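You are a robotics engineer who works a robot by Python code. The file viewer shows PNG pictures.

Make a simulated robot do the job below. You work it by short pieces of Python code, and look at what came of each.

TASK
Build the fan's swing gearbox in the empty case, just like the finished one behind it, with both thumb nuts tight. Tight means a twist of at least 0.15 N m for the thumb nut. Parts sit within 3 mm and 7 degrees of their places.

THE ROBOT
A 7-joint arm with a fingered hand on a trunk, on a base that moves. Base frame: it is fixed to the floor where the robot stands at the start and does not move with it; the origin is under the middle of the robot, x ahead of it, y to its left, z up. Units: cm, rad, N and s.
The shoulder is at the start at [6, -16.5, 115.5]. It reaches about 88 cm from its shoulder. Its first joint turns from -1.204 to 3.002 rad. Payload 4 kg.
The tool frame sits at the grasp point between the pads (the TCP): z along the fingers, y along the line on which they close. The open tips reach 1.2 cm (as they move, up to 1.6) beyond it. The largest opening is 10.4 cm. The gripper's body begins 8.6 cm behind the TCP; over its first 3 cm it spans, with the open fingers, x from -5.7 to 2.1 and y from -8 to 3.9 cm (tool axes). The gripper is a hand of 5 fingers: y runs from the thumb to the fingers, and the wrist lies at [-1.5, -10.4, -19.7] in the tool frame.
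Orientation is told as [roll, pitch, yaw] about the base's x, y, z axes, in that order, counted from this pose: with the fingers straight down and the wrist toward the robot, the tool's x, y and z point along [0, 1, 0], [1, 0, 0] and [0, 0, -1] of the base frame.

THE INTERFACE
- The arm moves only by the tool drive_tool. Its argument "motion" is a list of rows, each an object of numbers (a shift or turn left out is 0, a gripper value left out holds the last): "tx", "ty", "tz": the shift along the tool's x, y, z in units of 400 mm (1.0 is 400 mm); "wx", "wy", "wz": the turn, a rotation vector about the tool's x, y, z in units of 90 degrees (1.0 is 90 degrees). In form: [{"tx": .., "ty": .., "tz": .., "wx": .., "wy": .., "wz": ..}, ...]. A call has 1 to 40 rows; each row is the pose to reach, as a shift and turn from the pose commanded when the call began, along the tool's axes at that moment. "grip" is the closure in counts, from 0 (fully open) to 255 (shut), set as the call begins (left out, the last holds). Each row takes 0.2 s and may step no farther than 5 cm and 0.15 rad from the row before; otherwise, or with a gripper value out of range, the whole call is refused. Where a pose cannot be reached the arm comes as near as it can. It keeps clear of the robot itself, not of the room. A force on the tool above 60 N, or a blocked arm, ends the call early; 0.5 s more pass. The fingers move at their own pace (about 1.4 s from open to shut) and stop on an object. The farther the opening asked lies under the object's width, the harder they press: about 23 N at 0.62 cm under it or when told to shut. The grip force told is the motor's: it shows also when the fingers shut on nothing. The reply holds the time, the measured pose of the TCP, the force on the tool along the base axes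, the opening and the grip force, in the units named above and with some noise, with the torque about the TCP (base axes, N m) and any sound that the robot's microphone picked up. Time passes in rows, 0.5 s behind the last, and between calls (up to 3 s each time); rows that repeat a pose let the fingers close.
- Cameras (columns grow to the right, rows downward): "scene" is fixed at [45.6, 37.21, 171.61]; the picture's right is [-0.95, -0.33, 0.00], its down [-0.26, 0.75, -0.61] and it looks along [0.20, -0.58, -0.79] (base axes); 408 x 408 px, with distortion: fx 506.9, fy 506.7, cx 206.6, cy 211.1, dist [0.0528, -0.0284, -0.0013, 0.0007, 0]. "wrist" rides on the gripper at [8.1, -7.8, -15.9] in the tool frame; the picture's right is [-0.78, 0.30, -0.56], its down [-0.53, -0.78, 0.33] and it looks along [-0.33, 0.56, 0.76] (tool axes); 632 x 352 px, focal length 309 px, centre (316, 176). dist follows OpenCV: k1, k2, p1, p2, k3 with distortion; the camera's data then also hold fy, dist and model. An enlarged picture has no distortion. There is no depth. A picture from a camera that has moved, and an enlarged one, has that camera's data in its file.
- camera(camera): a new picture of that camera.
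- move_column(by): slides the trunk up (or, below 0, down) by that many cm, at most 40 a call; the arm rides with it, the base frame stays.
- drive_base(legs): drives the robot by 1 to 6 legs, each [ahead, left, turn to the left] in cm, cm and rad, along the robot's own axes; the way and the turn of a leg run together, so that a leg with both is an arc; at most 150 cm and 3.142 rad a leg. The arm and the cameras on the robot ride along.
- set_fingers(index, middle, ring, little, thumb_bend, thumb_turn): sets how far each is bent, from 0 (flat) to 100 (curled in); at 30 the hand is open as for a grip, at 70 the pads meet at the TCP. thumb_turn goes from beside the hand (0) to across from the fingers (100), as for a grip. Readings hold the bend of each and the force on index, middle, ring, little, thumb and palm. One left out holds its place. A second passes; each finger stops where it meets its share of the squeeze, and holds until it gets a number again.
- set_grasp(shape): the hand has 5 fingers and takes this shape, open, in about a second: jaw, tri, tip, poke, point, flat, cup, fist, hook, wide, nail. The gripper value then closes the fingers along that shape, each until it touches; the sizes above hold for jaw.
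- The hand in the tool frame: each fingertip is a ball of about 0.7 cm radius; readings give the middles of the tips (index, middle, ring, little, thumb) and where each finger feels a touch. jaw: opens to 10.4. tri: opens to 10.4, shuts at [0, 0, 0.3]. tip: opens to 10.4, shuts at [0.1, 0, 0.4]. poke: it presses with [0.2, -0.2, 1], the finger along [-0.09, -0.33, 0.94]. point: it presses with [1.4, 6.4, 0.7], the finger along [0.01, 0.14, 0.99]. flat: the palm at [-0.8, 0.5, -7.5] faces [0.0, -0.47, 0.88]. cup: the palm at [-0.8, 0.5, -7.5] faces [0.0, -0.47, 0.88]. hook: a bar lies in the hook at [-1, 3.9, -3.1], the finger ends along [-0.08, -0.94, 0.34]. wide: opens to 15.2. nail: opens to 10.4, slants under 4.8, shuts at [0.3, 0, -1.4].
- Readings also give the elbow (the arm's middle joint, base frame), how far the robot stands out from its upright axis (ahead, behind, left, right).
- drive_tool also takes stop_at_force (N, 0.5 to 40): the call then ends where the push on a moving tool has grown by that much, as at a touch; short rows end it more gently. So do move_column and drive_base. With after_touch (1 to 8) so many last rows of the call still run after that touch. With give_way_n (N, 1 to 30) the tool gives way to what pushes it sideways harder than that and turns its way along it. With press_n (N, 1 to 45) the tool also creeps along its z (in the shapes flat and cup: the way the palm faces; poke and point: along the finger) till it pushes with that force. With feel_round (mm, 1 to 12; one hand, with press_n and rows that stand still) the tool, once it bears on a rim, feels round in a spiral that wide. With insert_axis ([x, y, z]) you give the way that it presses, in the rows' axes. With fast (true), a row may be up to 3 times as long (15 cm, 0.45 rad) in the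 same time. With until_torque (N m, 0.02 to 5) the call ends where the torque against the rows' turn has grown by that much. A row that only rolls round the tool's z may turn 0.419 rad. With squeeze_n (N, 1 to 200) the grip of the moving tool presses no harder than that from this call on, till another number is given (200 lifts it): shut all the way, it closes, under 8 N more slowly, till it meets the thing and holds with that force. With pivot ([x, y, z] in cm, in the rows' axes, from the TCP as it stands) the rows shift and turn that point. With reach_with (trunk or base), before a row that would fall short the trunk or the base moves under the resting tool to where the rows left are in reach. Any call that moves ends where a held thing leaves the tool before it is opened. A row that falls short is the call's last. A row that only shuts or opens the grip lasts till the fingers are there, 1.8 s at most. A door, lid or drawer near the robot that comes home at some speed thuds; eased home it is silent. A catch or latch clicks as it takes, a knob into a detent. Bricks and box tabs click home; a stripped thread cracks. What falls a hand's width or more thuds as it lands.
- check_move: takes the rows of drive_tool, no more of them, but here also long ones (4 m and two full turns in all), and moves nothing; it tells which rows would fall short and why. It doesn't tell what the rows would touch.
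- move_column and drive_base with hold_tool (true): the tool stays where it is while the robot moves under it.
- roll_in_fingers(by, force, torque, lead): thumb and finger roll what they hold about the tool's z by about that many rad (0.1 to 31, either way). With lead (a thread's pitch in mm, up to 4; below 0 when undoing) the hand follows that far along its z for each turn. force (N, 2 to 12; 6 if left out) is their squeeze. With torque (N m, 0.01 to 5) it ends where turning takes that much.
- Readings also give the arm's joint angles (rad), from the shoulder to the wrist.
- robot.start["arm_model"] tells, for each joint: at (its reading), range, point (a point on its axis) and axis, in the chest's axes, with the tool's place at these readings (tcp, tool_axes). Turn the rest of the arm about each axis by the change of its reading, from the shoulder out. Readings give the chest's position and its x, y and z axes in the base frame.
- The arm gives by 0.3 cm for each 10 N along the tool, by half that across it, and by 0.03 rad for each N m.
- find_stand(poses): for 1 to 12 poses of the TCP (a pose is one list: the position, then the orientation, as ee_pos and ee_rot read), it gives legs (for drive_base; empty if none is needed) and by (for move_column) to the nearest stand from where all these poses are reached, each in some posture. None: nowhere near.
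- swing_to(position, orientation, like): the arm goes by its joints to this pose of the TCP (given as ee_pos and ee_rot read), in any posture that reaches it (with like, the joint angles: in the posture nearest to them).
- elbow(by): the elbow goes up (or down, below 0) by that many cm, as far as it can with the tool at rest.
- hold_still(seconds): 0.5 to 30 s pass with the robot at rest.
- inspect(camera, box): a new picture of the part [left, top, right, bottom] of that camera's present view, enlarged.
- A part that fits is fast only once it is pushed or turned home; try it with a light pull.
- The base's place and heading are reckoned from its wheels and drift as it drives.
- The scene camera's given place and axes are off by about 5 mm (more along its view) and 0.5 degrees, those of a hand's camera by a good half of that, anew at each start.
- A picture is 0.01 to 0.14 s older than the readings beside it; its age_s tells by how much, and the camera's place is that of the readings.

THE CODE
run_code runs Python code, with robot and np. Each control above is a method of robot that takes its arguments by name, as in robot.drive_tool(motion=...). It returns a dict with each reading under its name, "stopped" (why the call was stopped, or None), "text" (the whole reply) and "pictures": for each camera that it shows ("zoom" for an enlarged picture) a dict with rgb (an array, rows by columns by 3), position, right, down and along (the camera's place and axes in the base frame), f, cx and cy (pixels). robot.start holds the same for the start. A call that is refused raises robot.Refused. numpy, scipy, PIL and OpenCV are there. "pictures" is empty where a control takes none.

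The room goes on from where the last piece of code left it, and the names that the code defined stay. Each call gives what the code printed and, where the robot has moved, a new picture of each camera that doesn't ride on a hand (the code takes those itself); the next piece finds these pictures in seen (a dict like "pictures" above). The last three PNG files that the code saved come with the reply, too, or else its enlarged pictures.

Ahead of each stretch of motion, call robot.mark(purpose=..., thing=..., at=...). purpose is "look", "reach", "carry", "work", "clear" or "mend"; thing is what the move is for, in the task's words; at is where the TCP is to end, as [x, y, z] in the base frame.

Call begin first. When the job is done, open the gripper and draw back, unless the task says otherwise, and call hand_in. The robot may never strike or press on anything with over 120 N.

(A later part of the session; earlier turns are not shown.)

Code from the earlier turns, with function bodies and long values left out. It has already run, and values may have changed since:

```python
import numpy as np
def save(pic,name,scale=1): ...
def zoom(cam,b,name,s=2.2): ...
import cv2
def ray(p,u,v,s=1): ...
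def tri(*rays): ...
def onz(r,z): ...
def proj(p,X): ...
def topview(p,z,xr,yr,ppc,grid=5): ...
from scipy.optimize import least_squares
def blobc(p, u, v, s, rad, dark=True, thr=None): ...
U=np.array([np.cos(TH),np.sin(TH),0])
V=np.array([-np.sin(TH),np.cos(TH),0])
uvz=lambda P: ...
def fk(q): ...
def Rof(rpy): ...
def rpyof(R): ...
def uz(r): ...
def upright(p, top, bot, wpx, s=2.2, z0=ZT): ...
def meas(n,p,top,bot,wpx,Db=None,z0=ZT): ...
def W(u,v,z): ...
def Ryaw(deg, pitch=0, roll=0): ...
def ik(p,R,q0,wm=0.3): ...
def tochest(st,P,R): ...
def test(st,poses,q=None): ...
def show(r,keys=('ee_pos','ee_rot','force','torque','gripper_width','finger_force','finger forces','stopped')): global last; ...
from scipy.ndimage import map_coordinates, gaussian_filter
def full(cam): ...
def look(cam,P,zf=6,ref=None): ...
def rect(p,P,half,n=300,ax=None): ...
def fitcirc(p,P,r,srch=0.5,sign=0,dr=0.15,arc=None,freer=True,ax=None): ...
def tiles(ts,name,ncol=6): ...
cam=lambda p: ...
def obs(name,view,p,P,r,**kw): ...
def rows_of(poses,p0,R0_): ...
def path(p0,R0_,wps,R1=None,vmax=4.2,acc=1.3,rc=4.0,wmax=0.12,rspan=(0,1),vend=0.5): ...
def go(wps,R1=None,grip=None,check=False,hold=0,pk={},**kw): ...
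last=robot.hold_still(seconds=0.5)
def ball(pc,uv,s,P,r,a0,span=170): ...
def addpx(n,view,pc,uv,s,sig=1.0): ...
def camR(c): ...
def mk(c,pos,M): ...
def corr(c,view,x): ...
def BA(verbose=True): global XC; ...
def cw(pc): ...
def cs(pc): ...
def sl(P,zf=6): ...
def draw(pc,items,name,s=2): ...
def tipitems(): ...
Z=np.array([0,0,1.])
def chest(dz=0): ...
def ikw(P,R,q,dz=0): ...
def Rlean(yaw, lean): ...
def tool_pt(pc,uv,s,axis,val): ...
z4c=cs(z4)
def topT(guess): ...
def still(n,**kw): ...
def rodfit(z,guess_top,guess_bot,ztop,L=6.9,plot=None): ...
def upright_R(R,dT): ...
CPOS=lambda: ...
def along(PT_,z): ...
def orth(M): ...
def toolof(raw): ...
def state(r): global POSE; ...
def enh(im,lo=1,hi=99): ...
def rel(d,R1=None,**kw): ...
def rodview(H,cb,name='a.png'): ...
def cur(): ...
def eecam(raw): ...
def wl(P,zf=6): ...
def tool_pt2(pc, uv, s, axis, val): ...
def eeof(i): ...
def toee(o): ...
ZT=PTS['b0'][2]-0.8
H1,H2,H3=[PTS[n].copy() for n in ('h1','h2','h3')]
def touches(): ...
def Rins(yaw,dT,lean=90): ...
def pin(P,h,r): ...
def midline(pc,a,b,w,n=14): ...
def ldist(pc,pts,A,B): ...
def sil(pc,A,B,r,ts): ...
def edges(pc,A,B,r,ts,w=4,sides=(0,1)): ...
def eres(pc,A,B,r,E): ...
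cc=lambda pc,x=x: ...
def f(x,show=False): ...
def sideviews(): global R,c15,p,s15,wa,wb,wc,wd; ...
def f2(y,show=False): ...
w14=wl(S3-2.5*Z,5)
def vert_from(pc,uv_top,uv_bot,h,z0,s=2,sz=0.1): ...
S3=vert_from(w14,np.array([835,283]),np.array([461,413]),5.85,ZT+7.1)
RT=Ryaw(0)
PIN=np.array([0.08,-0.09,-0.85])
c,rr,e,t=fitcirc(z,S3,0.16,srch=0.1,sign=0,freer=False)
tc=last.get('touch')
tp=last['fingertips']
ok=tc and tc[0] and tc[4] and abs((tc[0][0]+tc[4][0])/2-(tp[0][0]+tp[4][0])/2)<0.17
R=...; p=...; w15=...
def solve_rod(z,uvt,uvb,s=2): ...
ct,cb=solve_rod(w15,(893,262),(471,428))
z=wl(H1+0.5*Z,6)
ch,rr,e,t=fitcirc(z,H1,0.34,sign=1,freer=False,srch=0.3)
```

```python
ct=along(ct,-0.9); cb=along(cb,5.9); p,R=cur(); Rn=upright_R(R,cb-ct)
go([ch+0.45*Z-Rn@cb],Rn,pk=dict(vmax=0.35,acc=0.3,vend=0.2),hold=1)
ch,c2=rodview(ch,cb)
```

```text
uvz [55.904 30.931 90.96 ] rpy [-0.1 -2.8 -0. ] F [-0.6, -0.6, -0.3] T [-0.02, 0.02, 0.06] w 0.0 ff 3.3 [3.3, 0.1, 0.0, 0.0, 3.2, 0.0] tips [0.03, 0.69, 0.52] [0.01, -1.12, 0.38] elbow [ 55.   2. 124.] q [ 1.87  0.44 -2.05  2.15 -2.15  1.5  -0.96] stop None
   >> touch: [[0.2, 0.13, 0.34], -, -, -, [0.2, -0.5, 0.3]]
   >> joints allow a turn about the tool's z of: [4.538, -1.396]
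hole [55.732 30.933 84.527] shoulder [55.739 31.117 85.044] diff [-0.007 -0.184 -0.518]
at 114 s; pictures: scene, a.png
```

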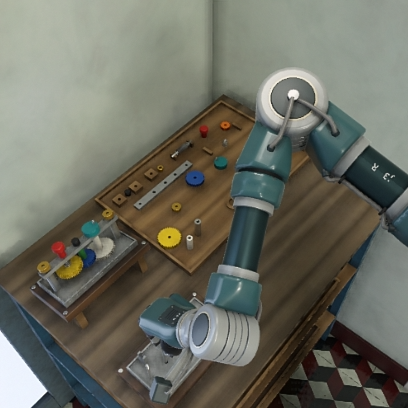

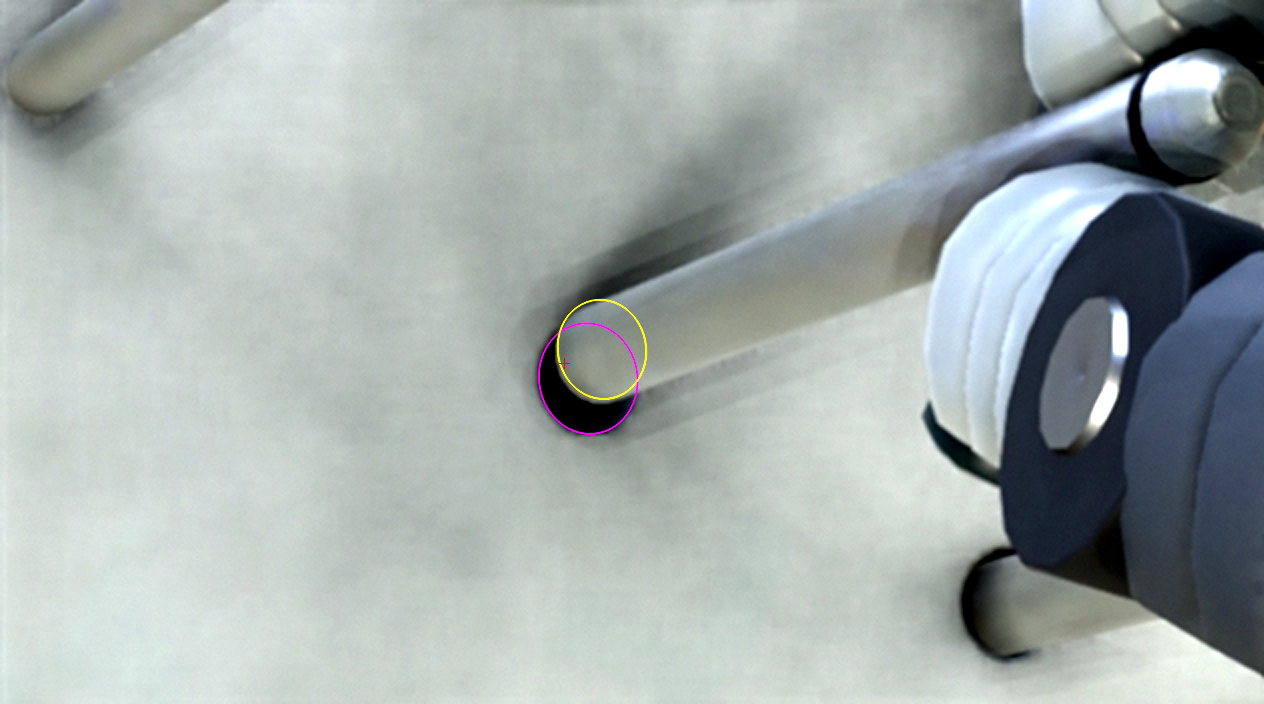

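```python
p,R=cur(); d=np.r_[(ch-c2)[:2]*0.85,0]
go([p+d-0.15*Z,p+d-0.9*Z],R,pk=dict(vmax=0.2,acc=0.3,vend=0.15,rc=0.1),stop_at_force=2.5)
ch,c2=rodview(ch,cb)
```

```text
uvz [56.038 30.78  90.03 ] rpy [-0.1 -2.8 -0. ] F [-0.3, 0.6, 1.9] T [-0.03, -0.06, 0.01] w 0.0 ff 3.0 [3.5, 0.1, 0.1, 0.0, 3.6, 0.1] tips [0.03, 0.69, 0.52] [0.01, -0.97, 0.22] elbow [ 55.   3. 123.] q [ 1.85  0.44 -2.07  2.15 -2.17  1.49 -0.95] stop stopped in row 5: the force on the tool changed by as much as was asked; the commanded pose now lies on the row's line, as far along as the tool got
   >> touch: [[0.13, 0.1, 0.42], -, -, -, [0.23, -0.52, 0.36]]
   >> joints allow a turn about the tool's z of: [4.538, -1.396]
   >> stopped in row 5: the force on the tool changed by as much as was asked; the commanded pose now lies on the row's line, as far along as the tool got
hole [55.78  30.957 84.527] shoulder [55.874 30.966 84.114] diff [-0.094 -0.009  0.412]
at 116 s; pictures: scene, a.png
```

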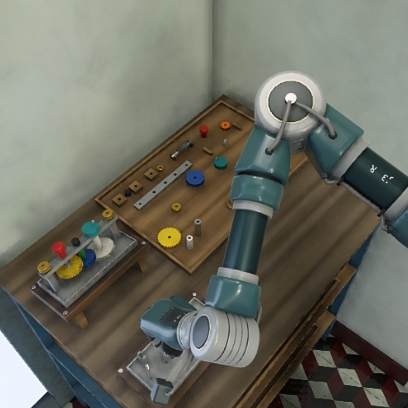

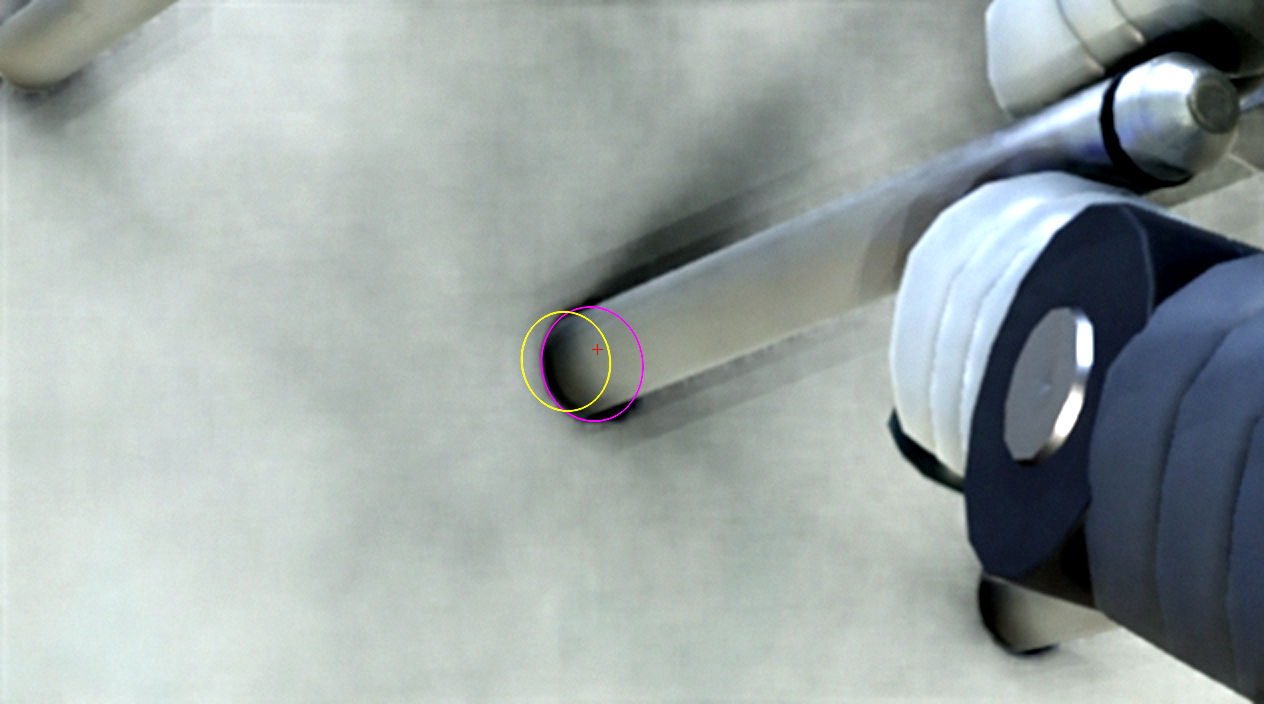

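```python
robot.mark(purpose='clear',thing='third shaft',at=list(H1+11*Z))
still(2,grip=208)
p,R=cur(); go([p+3*Z,W(57.5,27,96.5)],Ryaw(-3),pk=dict(rc=2,vmax=3))
state(robot.set_grasp(shape='tri')); print(last['fingertips'],last['bend'])
for k in ('z4','z5','z6','z7'): globals()[k+'c']=cs(globals()[k])
PP={}
PP['yellow']=meas('yellow',z6c,(216,694),(220,837),270,z0=ZT)
PP['wsleeve']=meas('wsleeve',z6c,(442,703),(447,838),72,z0=ZT)
PP['spacerA']=meas('spacerA',z6c,(535,520),(539,687),73,z0=ZT)
PP['nutA']=meas('nutA',z6c,(296,349),(298,419),105,z0=ZT+0.4)
PP['white']=meas('white',z7c,(630,213),(622,342),268,z0=ZT)
PP['spacerB']=meas('spacerB',z7c,(406,435),(392,606),72,z0=ZT)
PP['nutB']=meas('nutB',z7c,(276,463),(272,531),103,z0=ZT+0.4)
PP['green']=meas('green',z7c,(367,646),(358,753),67,z0=ZT)
PP['red']=meas('red',z5c,(436,203),(437,312),98,Db=1.3,z0=ZT)
PP['orange']=meas('orange',z5c,(675,166),(673,235),116,z0=ZT)
PP['spring']=meas('spring',z5c,(674,346),(671,415),56,z0=ZT)
PP['teal']=meas('teal',z5c,(625,574),(622,668),152,z0=ZT)
PP['blue']=meas('blue',z5c,(335,754),(338,862),214,z0=ZT+1)
PP['brass']=meas('brass',z4c,(719,267),(725,324),70,z0=ZT)
PP['black']=meas('black',z4c,(329,552),(336,616),74,z0=ZT)
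def elbow_worst(p,R):
    Rb,c=chest(); S=c+Rb@np.array([5.7,-16.34,0.03]); w=p+R@np.array([-1.5,-10.44,-19.73]); d=np.linalg.norm(w-S); n=(w-S)/d
    a=(34.05**2-32.06**2+d*d)/(2*d); rr=np.sqrt(max(34.05**2-a*a,0)); return (S+a*n)@V-rr*np.sqrt(1-(n@V)**2)
for n,yw in (('white',-35),('white',-55),('white',-70),('green',-40),('nutB',-40),('spacerB',-40),('teal',-30),('spring',-30),('orange',-25),('red',-20),('blue',-10)): print(n,yw,round(elbow_worst(PP[n],Ryaw(yw)),1))
```

```text
uvz [56.047 30.73  89.98 ] rpy [-0.1 -2.8 -0. ] F [-0.1, 0.6, 0.6] T [0.04, 0.0, -0.01] w 1.9 ff 0.0 [0.0, 0.0, 0.0, 0.0, 0.1, 0.0] tips [-0.07, 1.77, 0.41] [-0.02, -1.74, 0.24] elbow [ 55.   3. 123.] q [ 1.85  0.44 -2.07  2.15 -2.17  1.49 -0.95] stop None
   >> mean force: [0.11, 0.24, 0.67]
   >> joints allow a turn about the tool's z of: [4.538, -1.396]
uvz [57.495 27.001 96.63 ] rpy [ 0.3 -0.1 -2.9] F [0.0, 0.3, -0.5] T [0.04, 0.02, 0.0] w 1.89 ff 0.0 [0.0, 0.0, 0.0, 0.0, 0.0, 0.1] tips [-0.07, 1.77, 0.41] [-0.02, -1.74, 0.24] elbow [ 53.  -3. 126.] q [ 1.99  0.61 -1.99  2.19 -1.99  1.5  -1.1 ] stop None
   >> joints allow a turn about the tool's z of: [4.712, -1.396]
uvz [57.488 27.019 96.61 ] rpy [ 0.2 -0.1 -3. ] F [0.4, 0.0, -0.7] T [0.0, -0.01, 0.04] w 9.4 ff 0.2 [0.0, 0.1, 0.0, 0.0, 0.1, 0.0] tips [0.57, 5.72, 0.36] [-0.05, -5.76, 0.21] elbow [ 53.  -3. 126.] q [ 1.99  0.6  -1.99  2.19 -1.99  1.51 -1.1 ] stop None
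[[0.57, 5.72, 0.36], [-0.88, 5.53, 0.41], [-2.47, -0.69, -5.53], [-3.67, -0.81, -6.23], [-0.05, -5.76, 0.21]] [31.0, 33.0, 95.0, 96.0, 35.0, 98.0]
yellow     xy [ 72.817 -17.082] uv [74.011 10.794] h 1.03 D 5.08
wsleeve    xy [ 68.083 -16.75 ] uv [69.485  9.368] h 3.50 D 1.31
spacerA    xy [ 67.634 -20.537] uv [70.455  5.68 ] h 4.46 D 1.35
nutA       xy [ 74.289 -25.008] uv [78.285  3.959] h 1.31 D 2.06
white      xy [ 57.911 -44.317] uv [ 70.124 -20.009] h 0.92 D 5.63
spacerB    xy [ 60.033 -33.966] uv [68.305 -9.6  ] h 4.46 D 1.41
nutB       xy [ 62.845 -35.024] uv [71.309 -9.554] h 1.30 D 2.08
green      xy [ 59.569 -30.143] uv [66.472 -6.214] h 2.58 D 1.30
red        xy [ 76.265 -48.722] uv [ 88.815 -17.381] h 2.67 D 2.14
orange     xy [ 72.239 -53.385] uv [ 86.778 -23.195] h 0.87 D 2.60
spring     xy [ 70.332 -47.403] uv [ 82.811 -18.328] h 1.50 D 1.21
teal       xy [ 69.318 -40.995] uv [ 79.52  -12.738] h 1.17 D 3.20
blue       xy [ 73.153 -33.756] uv [80.435 -4.597] h 1.83 D 4.36
brass      xy [ 82.191 -34.728] uv [89.2   -2.189] h 0.91 D 1.37
black      xy [ 86.315 -25.535] uv [89.668  7.876] h 1.05 D 1.39
white -35 -29.0
white -55 -27.8
white -70 -26.5
green -40 -26.1
nutB -40 -25.6
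spacerB -40 -27.0
teal -30 -23.9
spring -30 -23.3
orange -25 -21.1
red -20 -19.3
blue -10 -22.3
at 120 s; pictures: scene
```

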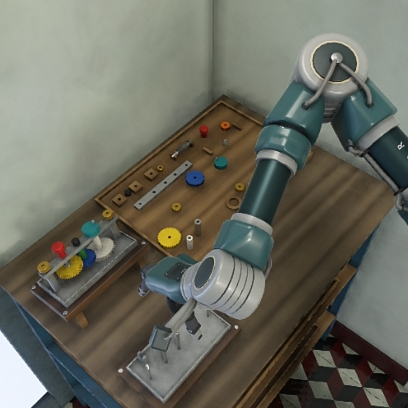

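```python
def gcount(w): return int(np.clip(round(255*(1-w/10.4)),0,255))
def worst(wps,R1,pk):
    p,R=cur(); ps=path(p,R,wps,R1,**pk); return len(ps),round(min(elbow_worst(a,b) for a,b in ps),1)
P=PP['white']; robot.mark(purpose='reach',thing='white gear',at=list(P))
R1=Ryaw(-62); wps=[W(71,8,97),P*[1,1,0]+95*Z+1*V,P+3.5*Z]; pk=dict(rc=7,rspan=(0,0.75))
print(worst(wps,R1,pk))
go(wps,R1,pk=pk,grip=gcount(7.2),hold=1); print(last['fingertips'])
p,R=cur(); z=wl(P,2.5); c,rr,e,t=fitcirc(z,P,0.34,sign=1,srch=0.6); print(uvz(c),rr,e)
draw(z,tipitems()+[('c',c,0.34),('c',c,2.8)],'a.png');
```

```text
(18, np.float64(-27.6))
uvz [ 70.113 -20.038  87.16 ] rpy [ -0.2   0.1 -61.9] F [0.1, 0.3, -0.2] T [-0.01, -0.01, 0.03] w 7.35 ff 0.0 [0.0, 0.0, 0.0, 0.0, 0.0, 0.0] tips [0.89, 4.32, 0.4] [-0.03, -4.38, 0.24] elbow [ 37. -27. 115.] q [ 1.95  1.54 -2.21  1.78 -2.26  1.45 -1.32] stop None
   >> joints allow a turn about the tool's z of: [4.887, -1.222]
[[0.89, 4.32, 0.4], [-0.78, 4.26, 0.38], [-2.47, -0.69, -5.53], [-3.69, -0.81, -6.21], [-0.03, -4.38, 0.24]]
[ 70.145 -19.899  83.664] 0.320927061677571 0.001960529059285593
at 125 s; pictures: scene, a.png
```

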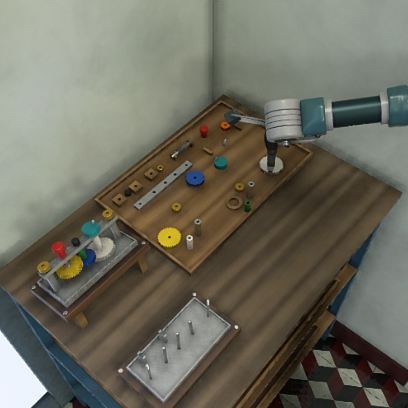

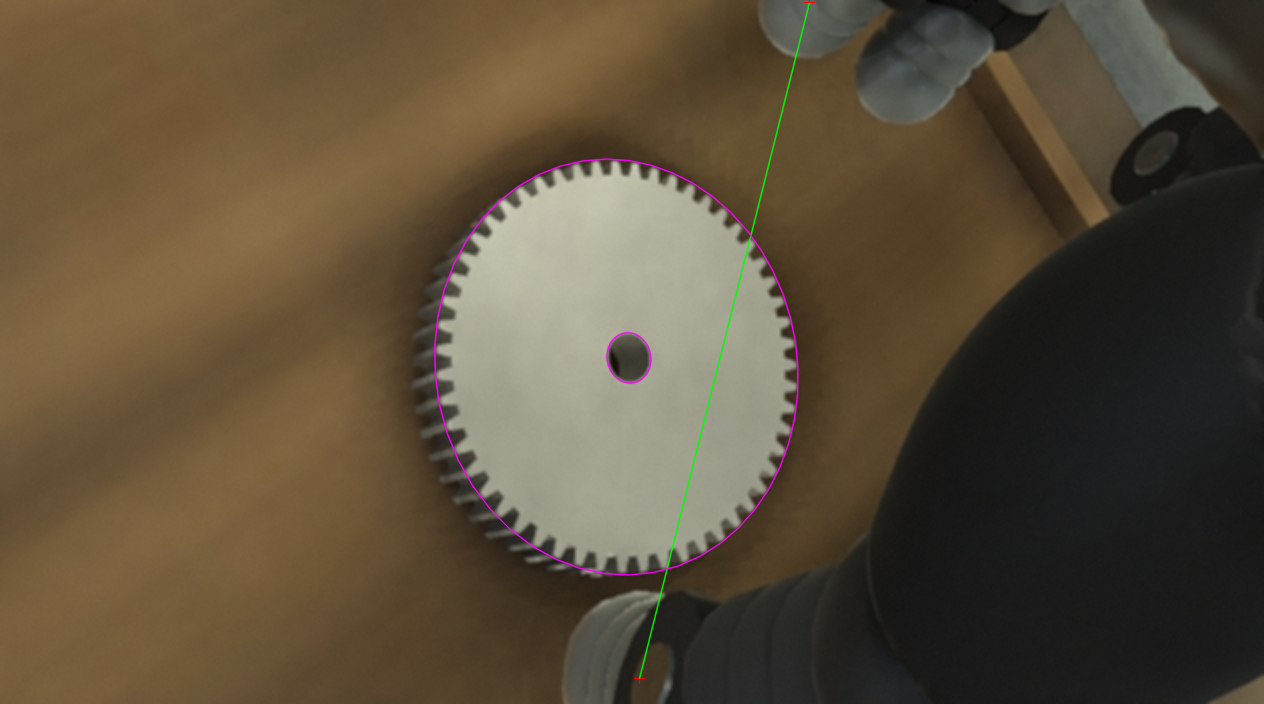

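```python
def touchdown(P,R,zexp,f=2.0,**kw):
    a=np.r_[P[:2],zexp+0.6]; b=np.r_[P[:2],zexp-0.35]; p,R0_=cur()
    ps=path(p,R0_,[np.r_[P[:2],(p[2]+a[2])/2],a],R,vmax=0.5,acc=0.3,vend=0.3,rc=1)+[(a+(b-a)*k/5,R) for k in range(1,6)]
    return state(robot.drive_tool(motion=rows_of(ps,p,R0_),stop_at_force=f,**kw))
def tipsW(ix=(0,1,4)):
    p,R=cur(); return [uvz(p+R@np.array(last['fingertips'][i])) for i in ix]
touchdown(c-R1@np.array([0.0,-0.05,0]),R1,ZT+1.1); print(tipsW())
still(6,grip=255,squeeze_n=6); print(tipsW(),last['fingertips'])
p,R=cur(); z=wl(p,2.5); draw(z,tipitems()+[('c',c,0.32),('c',c,2.8)],'a.png');
```

```text
uvz [ 69.966 -20.074  84.01 ] rpy [ -0.2   0.  -61.9] F [-0.2, 0.5, 0.8] T [-0.01, -0.01, -0.03] w 7.36 ff 0.0 [0.1, 0.4, 0.0, 0.0, 0.0, 0.1] tips [0.89, 4.32, 0.4] [-0.03, -4.38, 0.24] elbow [ 38. -27. 115.] q [ 1.88  1.51 -2.24  1.75 -2.28  1.37 -1.25] stop stopped in row 10: the force on the tool changed by as much as was asked; the commanded pose now lies on the row's line, as far along as the tool got
   >> touch: [-, [-1.33, 4.34, 1.17], -, -, -]
   >> joints allow a turn about the tool's z of: [4.887, -1.222]
   >> stopped in row 10: the force on the tool changed by as much as was asked; the commanded pose now lies on the row's line, as far along as the tool got
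[array([ 72.783, -23.468,  83.607]), array([ 71.234, -24.26 ,  83.593]), array([ 67.877, -16.224,  83.77 ])]
uvz [ 70.187 -19.955  84.05 ] rpy [ -0.2   0.1 -61.9] F [0.0, 0.0, 0.6] T [0.01, 0.02, 0.0] w 4.47 ff 6.7 [2.9, 3.8, 0.1, 0.0, 6.4, 0.0] tips [0.79, 2.63, 0.41] [-0.01, -3.5, 0.26] elbow [ 38. -27. 115.] q [ 1.88  1.51 -2.24  1.74 -2.28  1.36 -1.25] stop None
   >> mean force: [0.02, -0.06, 0.17]
   >> touch: [[0.6, 2.22, 0.4], [-0.81, 2.08, 0.43], -, -, [-0.12, -3.04, 0.24]]
   >> joints allow a turn about the tool's z of: [4.887, -1.222]
[array([ 72.121, -21.904,  83.635]), array([ 70.663, -22.783,  83.65 ]), array([ 68.53 , -16.872,  83.794])] [[0.79, 2.63, 0.41], [-0.91, 2.72, 0.4], [-2.51, -0.68, -6.35], [-3.59, -0.73, -6.82], [-0.01, -3.5, 0.26]]
at 130 s; pictures: scene, a.png
```

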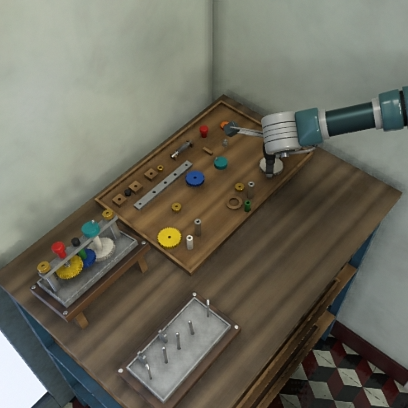

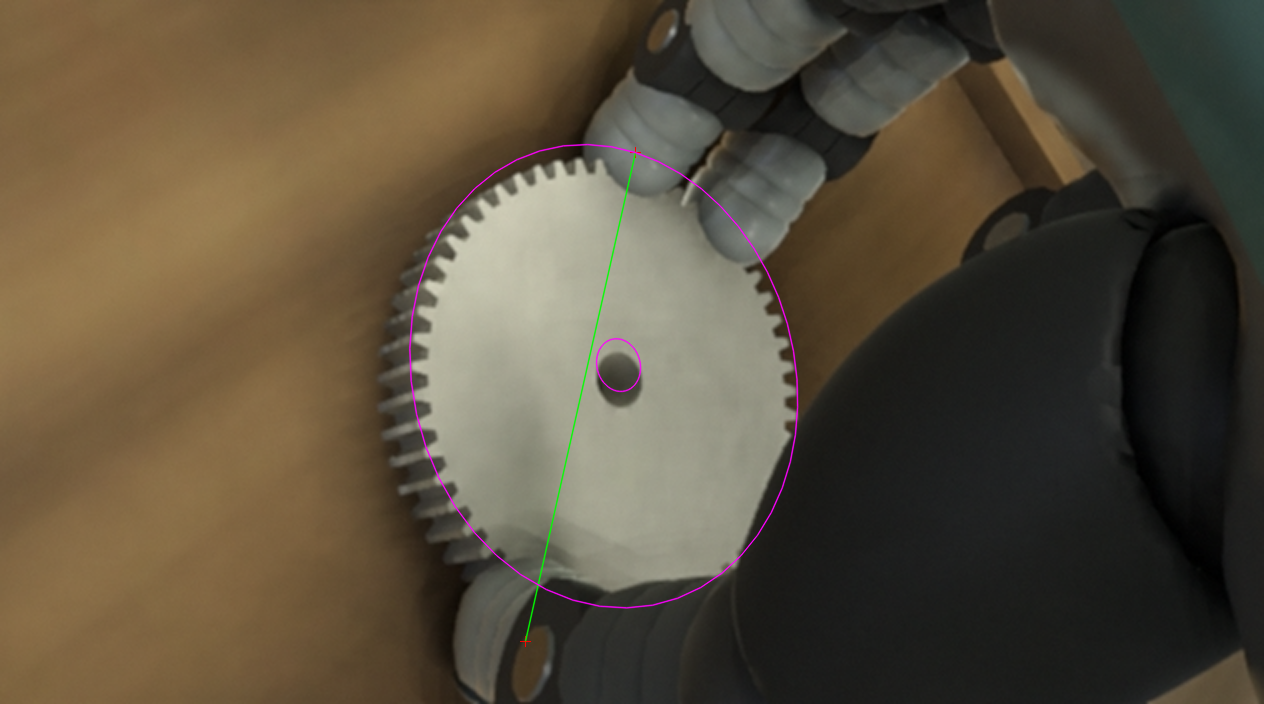

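```python
HS=6.33
def carry(wps,R1,lift=(0.3,0.8,1.5),hold=1,pk=None,**kw):
    p,R=cur(); k=dict(rc=6,vmax=3.8,acc=0.9,vend=0.5,rspan=(0.05,0.92)); k.update(pk or {})
    ps=[(p+h*Z,R) for h in lift]; ps+=path(ps[-1][0] if ps else p,R,wps,R1,**k); ps+=[ps[-1]]*hold
    ew=min(elbow_worst(a,b) for a,b in ps); assert ew>-28.6,ew
    return state(robot.drive_tool(motion=rows_of(ps,p,R),**kw))
robot.mark(purpose='carry',thing='white gear',at=list(H3+1.2*Z))
BT=np.array([-0.1,-0.42,1.2]); RP=Ryaw(31); T3=H3+HS*Z-0.17*U+0.74*V
tg=T3+1.6*Z+2.8*U-0.8*V-RP@BT; p,R=cur()
carry([p+9*Z+1*U,W(72,4,96),W(62,20,96),tg],RP,pk=dict(rspan=(0.15,0.97)))
p,R=cur(); z=wl(p-1*Z-1.5*U,2.4); draw(z,tipitems()+[('c',T3,0.16),('c',H2+HS*Z,0.16),('c',p+R@[-0.1,-0.42,0.3],0.32),('c',p+R@[-0.1,-0.42,0.3],2.79)],'a.png');
```

```text
uvz [58.711 24.105 93.51 ] rpy [ 0.  -0.1 31. ] F [-0.1, 0.1, -0.4] T [0.0, 0.02, -0.01] w 4.47 ff 5.3 [2.8, 3.7, 0.0, 0.1, 6.2, 0.0] tips [0.79, 2.63, 0.41] [-0.01, -3.5, 0.26] elbow [ 51. -14. 120.] q [ 1.86  0.94 -1.97  2.26 -2.2   1.12 -1.79] stop None
   >> touch: [[0.76, 2.16, 0.46], [-0.7, 2.17, 0.4], -, -, [-0.09, -2.98, 0.33]]
   >> joints allow a turn about the tool's z of: [5.411, -0.698]
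at 136 s; pictures: scene, a.png
```

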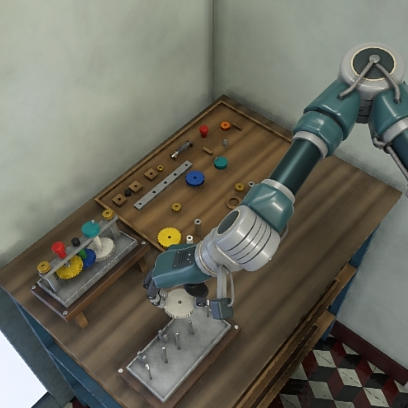

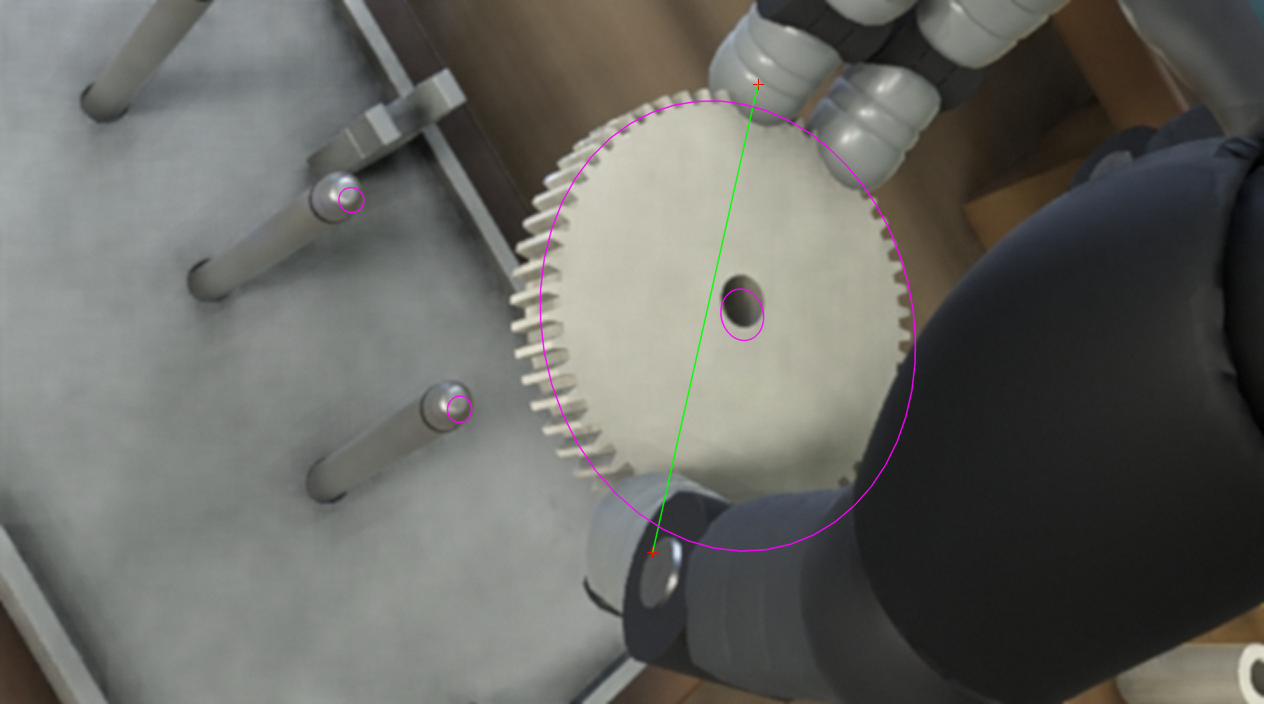

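```python
def bore(guessT,r=0.325,srch=0.35,sign=1,**kw):
    p,R=cur(); z=wl(p+R@guessT,6); c,rr,e,t=fitcirc(z,p+R@guessT,r,sign=sign,srch=srch,ax=(R[:,1],R[:,0]),**kw); cT=R.T@(c-p); print('bore',cT,'r %.3f e %.3f'%(rr,e)); return cT,t
def pintop(Tg,srch=0.25):
    """shaft top from the groove ring (dark arc) and the head's outline"""
    p,R=cur(); z=wl(Tg,6); d=Tg-z['position']; a0=np.degrees(np.arctan2(d@V,d@U))
    c,rr,e,t=fitcirc(z,Tg-0.27*Z,0.3,srch=srch,sign=0,freer=False,arc=(a0-95,a0+95)); c=c+0.27*Z
    c1,_,e1,t1=fitcirc(z,c,0.16,srch=0.06,sign=0,freer=False)
    print('top: outline',uvz(c),'face',uvz(c1),'e %.3f %.3f'%(e,e1)); return c,c1,[t,t1],z
cT,t0=bore(np.array([-0.1,-0.3,0.3])); print([along(cT,k) for k in (0.1,0.2,0.3,0.4)])
a3,b3,t3,zz3=pintop(T3); a2,b2,t2,zz2=pintop(H2+HS*Z)
tiles([t0]+t3+t2,'a.png'); draw(zz3,[('c',b3,0.16),('c',a3-0.27*Z,0.3)],'b.png');
```

```text
bore [-0.051 -0.262  0.3  ] r 0.331 e 0.003
[array([ 0.051, -0.354,  0.1  ]), array([-0.   , -0.308,  0.2  ]), array([-0.051, -0.262,  0.3  ]), array([-0.102, -0.217,  0.4  ])]
top: outline [55.646 24.65  90.856] face [55.578 24.709 90.856] e 0.002 0.005
top: outline [55.735 27.643 90.856] face [55.769 27.666 90.856] e 0.011 0.005
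at 136 s; pictures: a.png, b.png
```

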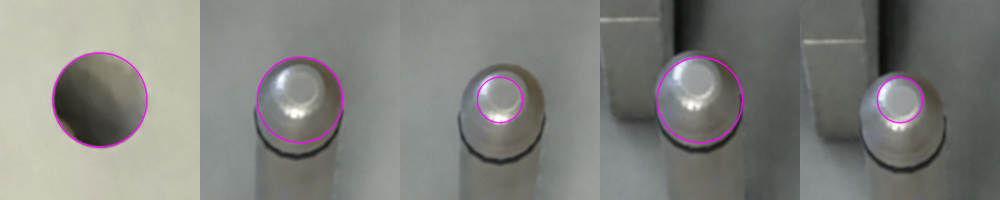

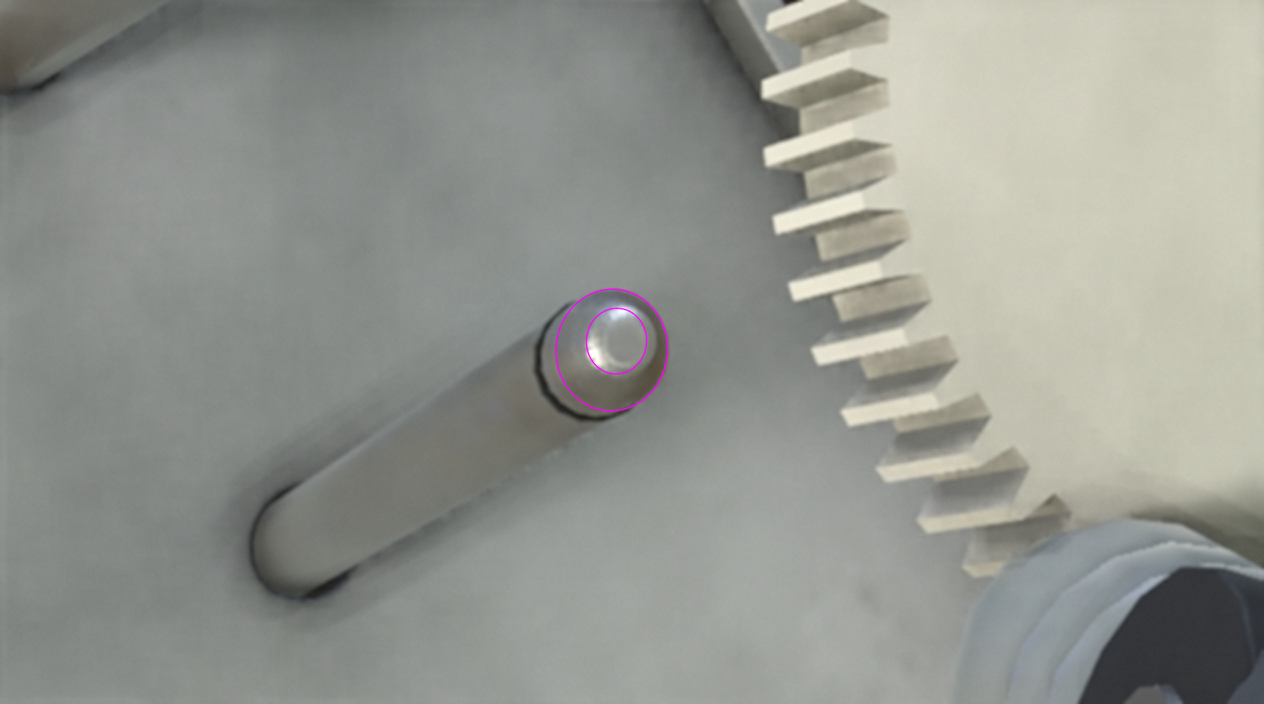

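```python
GD=0.47
def ringfit(z,Tg,srch=0.3,span=70):
    d=z['position']-Tg; a0=np.arctan2(d@V,d@U); th=a0+np.radians(np.linspace(-span,span,29)); E=np.cos(th)[:,None]*U+np.sin(th)[:,None]*V
    g=gaussian_filter(z['rgb'].astype(float).mean(2),0.7)
    def sc(O):
        def s(r): uv=proj(z,O[:,None,:]+r*E[None]); return map_coordinates(g,[uv[...,1],uv[...,0]],order=1,mode='nearest')
        return (np.minimum(s(0.255),s(0.345))-s(0.3)).mean(1)
    c=Tg-GD*Z
    for w,st in ((srch,0.015),(0.02,0.003)):
        a=np.arange(-w,w+1e-6,st); A,B_=np.meshgrid(a,a); O=c+A.ravel()[:,None]*U+B_.ravel()[:,None]*V; s=sc(O); c=O[s.argmax()]
    t=rect(z,c,0.7,200); cv2.circle(t,(100*16-8,100*16-8),int(0.3/0.7*99.5*16),(255,0,255),1,cv2.LINE_AA,4)
    return c+GD*Z,s.max(),t
def pintop(Tg,srch=0.3,cam_='wrist'):
    z=wl(Tg,6) if cam_=='wrist' else sl(Tg); c,s,t=ringfit(z,Tg,srch); print('top',uvz(c),'score %.0f'%s); return c,t
print(uvz(onz(ray(zz3,624,341,2),T3[2])),uvz(ringfit(zz3,T3)[0]),uvz(ringfit(zz2,H2+HS*Z)[0]))
T3m=onz(ray(zz3,624,341,2),T3[2]); T2m=ringfit(zz2,H2+HS*Z)[0]
BT=along(cT,0.22)+[0,0,0.9]; p,R=cur()
go([T3m+1.0*Z-R@BT,T3m+0.35*Z-R@BT],R,pk=dict(vmax=1.0,acc=0.4,vend=0.2,rc=1),hold=1)
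T2n,t=pintop(T2m); p,R=cur(); err=(T3m+T2n-T2m)-(p+R@BT); print('to go',uvz(err)); tiles([t],'a.png')
```

```text
[55.612 24.685 90.856] [55.625 24.641 90.856] [55.759 27.657 90.856]
uvz [55.94  24.808 92.18 ] rpy [ 0.   0.1 31. ] F [0.6, 0.7, 0.4] T [0.03, -0.02, 0.01] w 4.4 ff 6.0 [2.2, 3.9, 0.0, 0.0, 6.4, 0.1] tips [0.93, 2.63, 0.39] [0.04, -3.44, 0.34] elbow [ 52. -12. 120.] q [ 1.82  0.9  -1.97  2.33 -2.26  1.18 -1.68] stop None
   >> touch: [[0.68, 2.22, 0.37], [-0.94, 2.09, 0.4], -, -, [-0.03, -2.88, 0.31]]
   >> joints allow a turn about the tool's z of: [5.236, -0.698]
top [55.778 27.61  90.856] score 37
to go [-0.057 -0.008 -0.204]
at 137 s; pictures: scene, a.png
```

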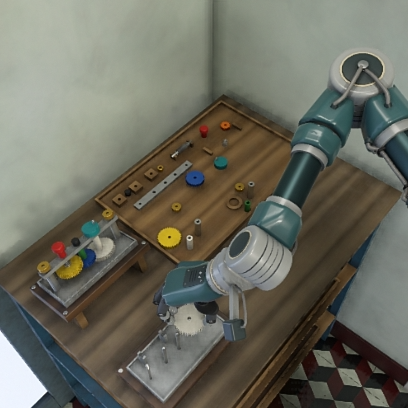

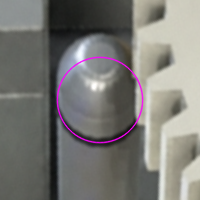

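```python
cT2,t0=bore(cT,srch=0.15); BT=along(cT2,0.22)+[0,0,0.9]; p,R=cur(); err=(T3m+T2n-T2m)-(p+R@BT); print(uvz(err))
Hn=H3+np.r_[(T2n-H2)[:2],0]
a=p+np.r_[err[:2]*0.7,err[2]-0.4]; b=np.r_[(Hn-R@BT)[:2],a[2]-0.8]
go([a,b,b-0.5*Z],R,pk=dict(vmax=0.3,acc=0.3,vend=0.2,rc=0.15),stop_at_force=3)
p,R=cur(); z=wl(p-1*Z,2.4); draw(z,tipitems()+[('c',Hn+HS*Z,0.11),('c',T2n,0.11),('c',p+R@cT2,0.32)],'a.png');
```

```text
bore [-0.033 -0.271  0.3  ] r 0.335 e 0.001
[-0.04  -0.018 -0.204]
uvz [55.946 24.112 90.41 ] rpy [ 0.   0.1 31. ] F [-0.4, 0.4, -0.4] T [-0.03, 0.0, -0.01] w 4.39 ff 6.3 [2.3, 4.2, 0.1, 0.0, 6.5, 0.0] tips [0.88, 2.57, 0.41] [-0.07, -3.38, 0.32] elbow [ 52. -13. 119.] q [ 1.78  0.92 -1.99  2.33 -2.33  1.16 -1.68] stop None
   >> touch: [[0.69, 2.24, 0.37], [-0.96, 2.14, 0.35], -, -, [-0.08, -2.89, 0.34]]
   >> joints allow a turn about the tool's z of: [5.236, -0.698]
at 139 s; pictures: scene, a.png
```

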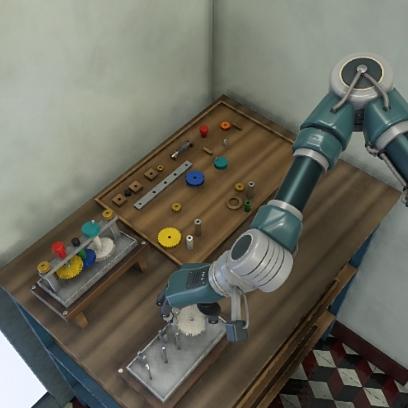

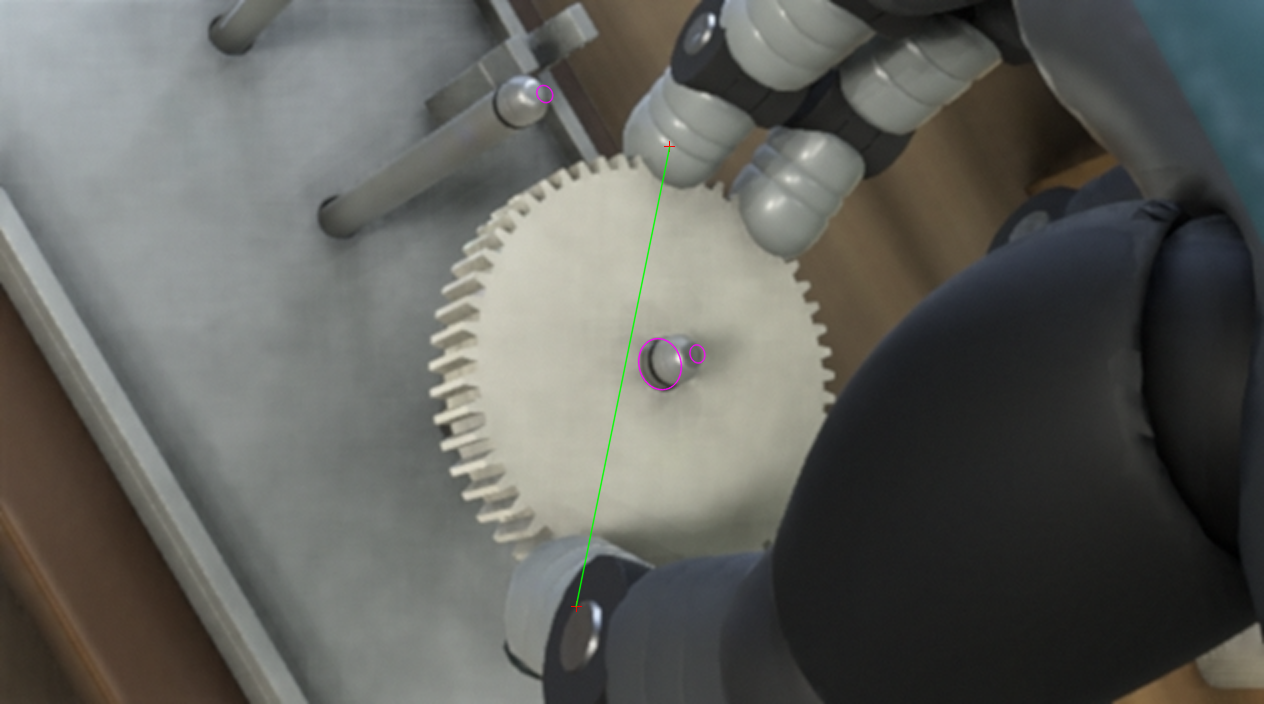

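```python
T2n,t=pintop(T2n); Hn=H3+np.r_[(T2n-H2)[:2],0]; p,R=cur()
tg=Hn-R@BT; print(uvz(tg-p))
go([np.r_[tg[:2],p[2]-2],tg-0.1*Z],R,pk=dict(vmax=0.5,acc=0.3,vend=0.2,rc=0.5),stop_at_force=3)
p,R=cur(); print('gear bottom',uvz(p+R@BT)); z=wl(p+1*Z,2.2); draw(z,tipitems()+[('c',Hn+HS*Z,0.11),('c',T2n,0.11),('c',p+R@cT2,0.32)],'a.png');
```

```text
top [55.65  27.671 90.856] score 56
[-0.021  0.012 -4.764]
uvz [55.879 24.064 85.79 ] rpy [ 0.  -0.2 31. ] F [-0.3, 0.2, 1.4] T [0.04, -0.04, -0.02] w 4.35 ff 6.0 [4.2, 3.7, 0.1, 0.0, 6.2, 0.0] tips [0.88, 2.57, 0.41] [-0.07, -3.38, 0.32] elbow [ 52. -12. 117.] q [ 1.68  0.89 -2.05  2.29 -2.48  1.12 -1.6 ] stop stopped in row 11: the force on the tool changed by as much as was asked; the commanded pose now lies on the row's line, as far along as the tool got
   >> touch: [[0.9, 2.36, 0.65], [-0.78, 2.24, 0.38], -, -, [-0.12, -2.82, 0.28]]
   >> joints allow a turn about the tool's z of: [5.236, -0.698]
   >> stopped in row 11: the force on the tool changed by as much as was asked; the commanded pose now lies on the row's line, as far along as the tool got
gear bottom [55.613 23.914 84.669]
at 142 s; pictures: scene, a.png
```

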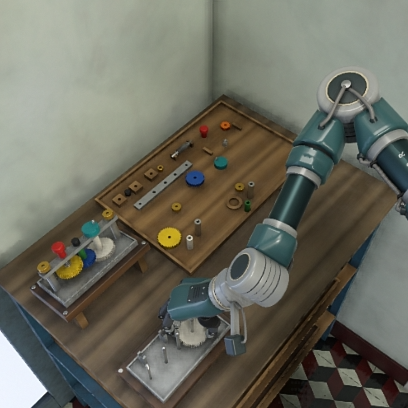

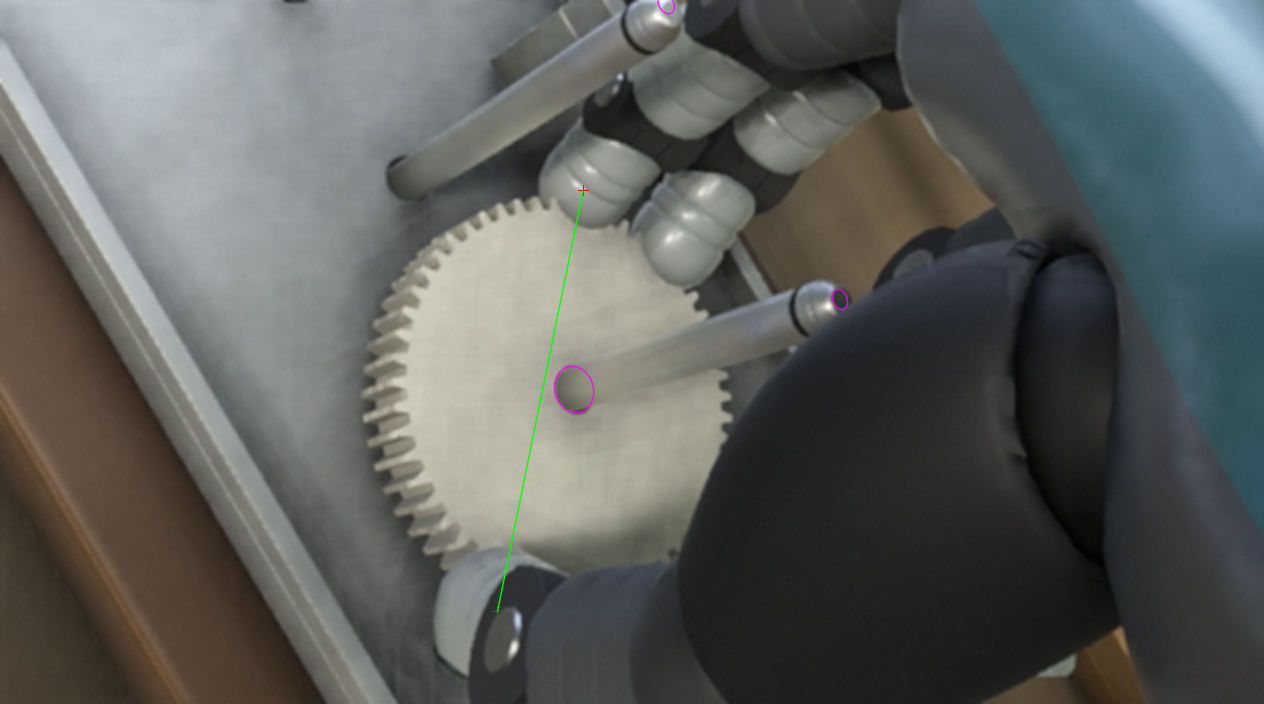

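```python
robot.mark(purpose='clear',thing='white gear',at=list(H3+10*Z))
still(2,grip=gcount(6.1))
p,R=cur(); go([p+7.5*Z],R,pk=dict(vmax=2.2,acc=0.7,vend=0.7))
P=PP['brass']; robot.mark(purpose='reach',thing='brass collar',at=list(P))
R1=Ryaw(-8); pk=dict(rc=7,rspan=(0.0,0.8),vend=0.6); wps=[W(66,13,96.5),P*[1,1,0]+94*Z,P+3.0*Z]
go(wps,R1,pk=pk,grip=gcount(2.3),hold=1); print(last['fingertips'])
p,R=cur(); z=wl(P,3.5); c,rr,e,t=fitcirc(z,P,0.33,sign=1,srch=0.5); print(uvz(c),rr,e)
draw(z,tipitems()+[('c',c,0.33),('c',c,0.68),('c',c-0.9*Z,0.68)],'a.png')
s=sl(H2+3*Z,5); draw(s,[('c',H+HS*Z,0.11) for H in (H1,H2,H3)],'b.png',2);
```

```text
uvz [55.82  24.213 85.92 ] rpy [ 0.  -0.1 31.1] F [-4.2, 1.7, 3.2] T [-0.03, -0.11, 0.01] w 6.18 ff 0.0 [0.0, 4.9, 0.0, 0.0, 0.1, 0.1] tips [0.77, 3.81, 0.37] [0.07, -3.78, 0.38] elbow [ 53. -12. 117.] q [ 1.68  0.89 -2.05  2.29 -2.48  1.12 -1.61] stop None
   >> mean force: [-2.14, 0.36, 1.91]
   >> touch: [-, [-1.3, 4.19, 0.75], -, -, -]
   >> joints allow a turn about the tool's z of: [5.236, -0.698]
uvz [56.041 24.117 93.16 ] rpy [ 0.  -0.1 31. ] F [0.4, 0.8, -0.6] T [0.03, 0.03, -0.02] w 6.2 ff 0.1 [0.1, 0.1, 0.1, 0.0, 0.0, 0.1] tips [0.77, 3.81, 0.37] [0.07, -3.78, 0.38] elbow [ 52. -13. 120.] q [ 1.85  0.93 -1.96  2.34 -2.22  1.18 -1.71] stop None
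   >> joints allow a turn about the tool's z of: [5.236, -0.698]
uvz [89.138 -2.333 86.85 ] rpy [ 0.1 -0.1 -8.2] F [0.2, 0.0, 0.2] T [0.05, -0.01, 0.01] w 2.4 ff 0.1 [0.0, 0.1, 0.0, 0.0, 0.1, 0.0] tips [0.94, 1.79, 0.42] [-0.01, -2.09, 0.21] elbow [ 50. -15. 116.] q [ 1.67  1.   -2.02  1.18 -1.92  0.79 -2.19] stop None
   >> joints allow a turn about the tool's z of: [1.396, -0.349]
[[0.94, 1.79, 0.42], [-0.82, 1.78, 0.37], [-2.5, -0.73, -5.43], [-3.72, -0.85, -6.16], [-0.01, -2.09, 0.21]]
[89.247 -2.142 83.658] 0.3316708317354948 0.0018789237996118535
at 149 s; pictures: scene, a.png, b.png
```

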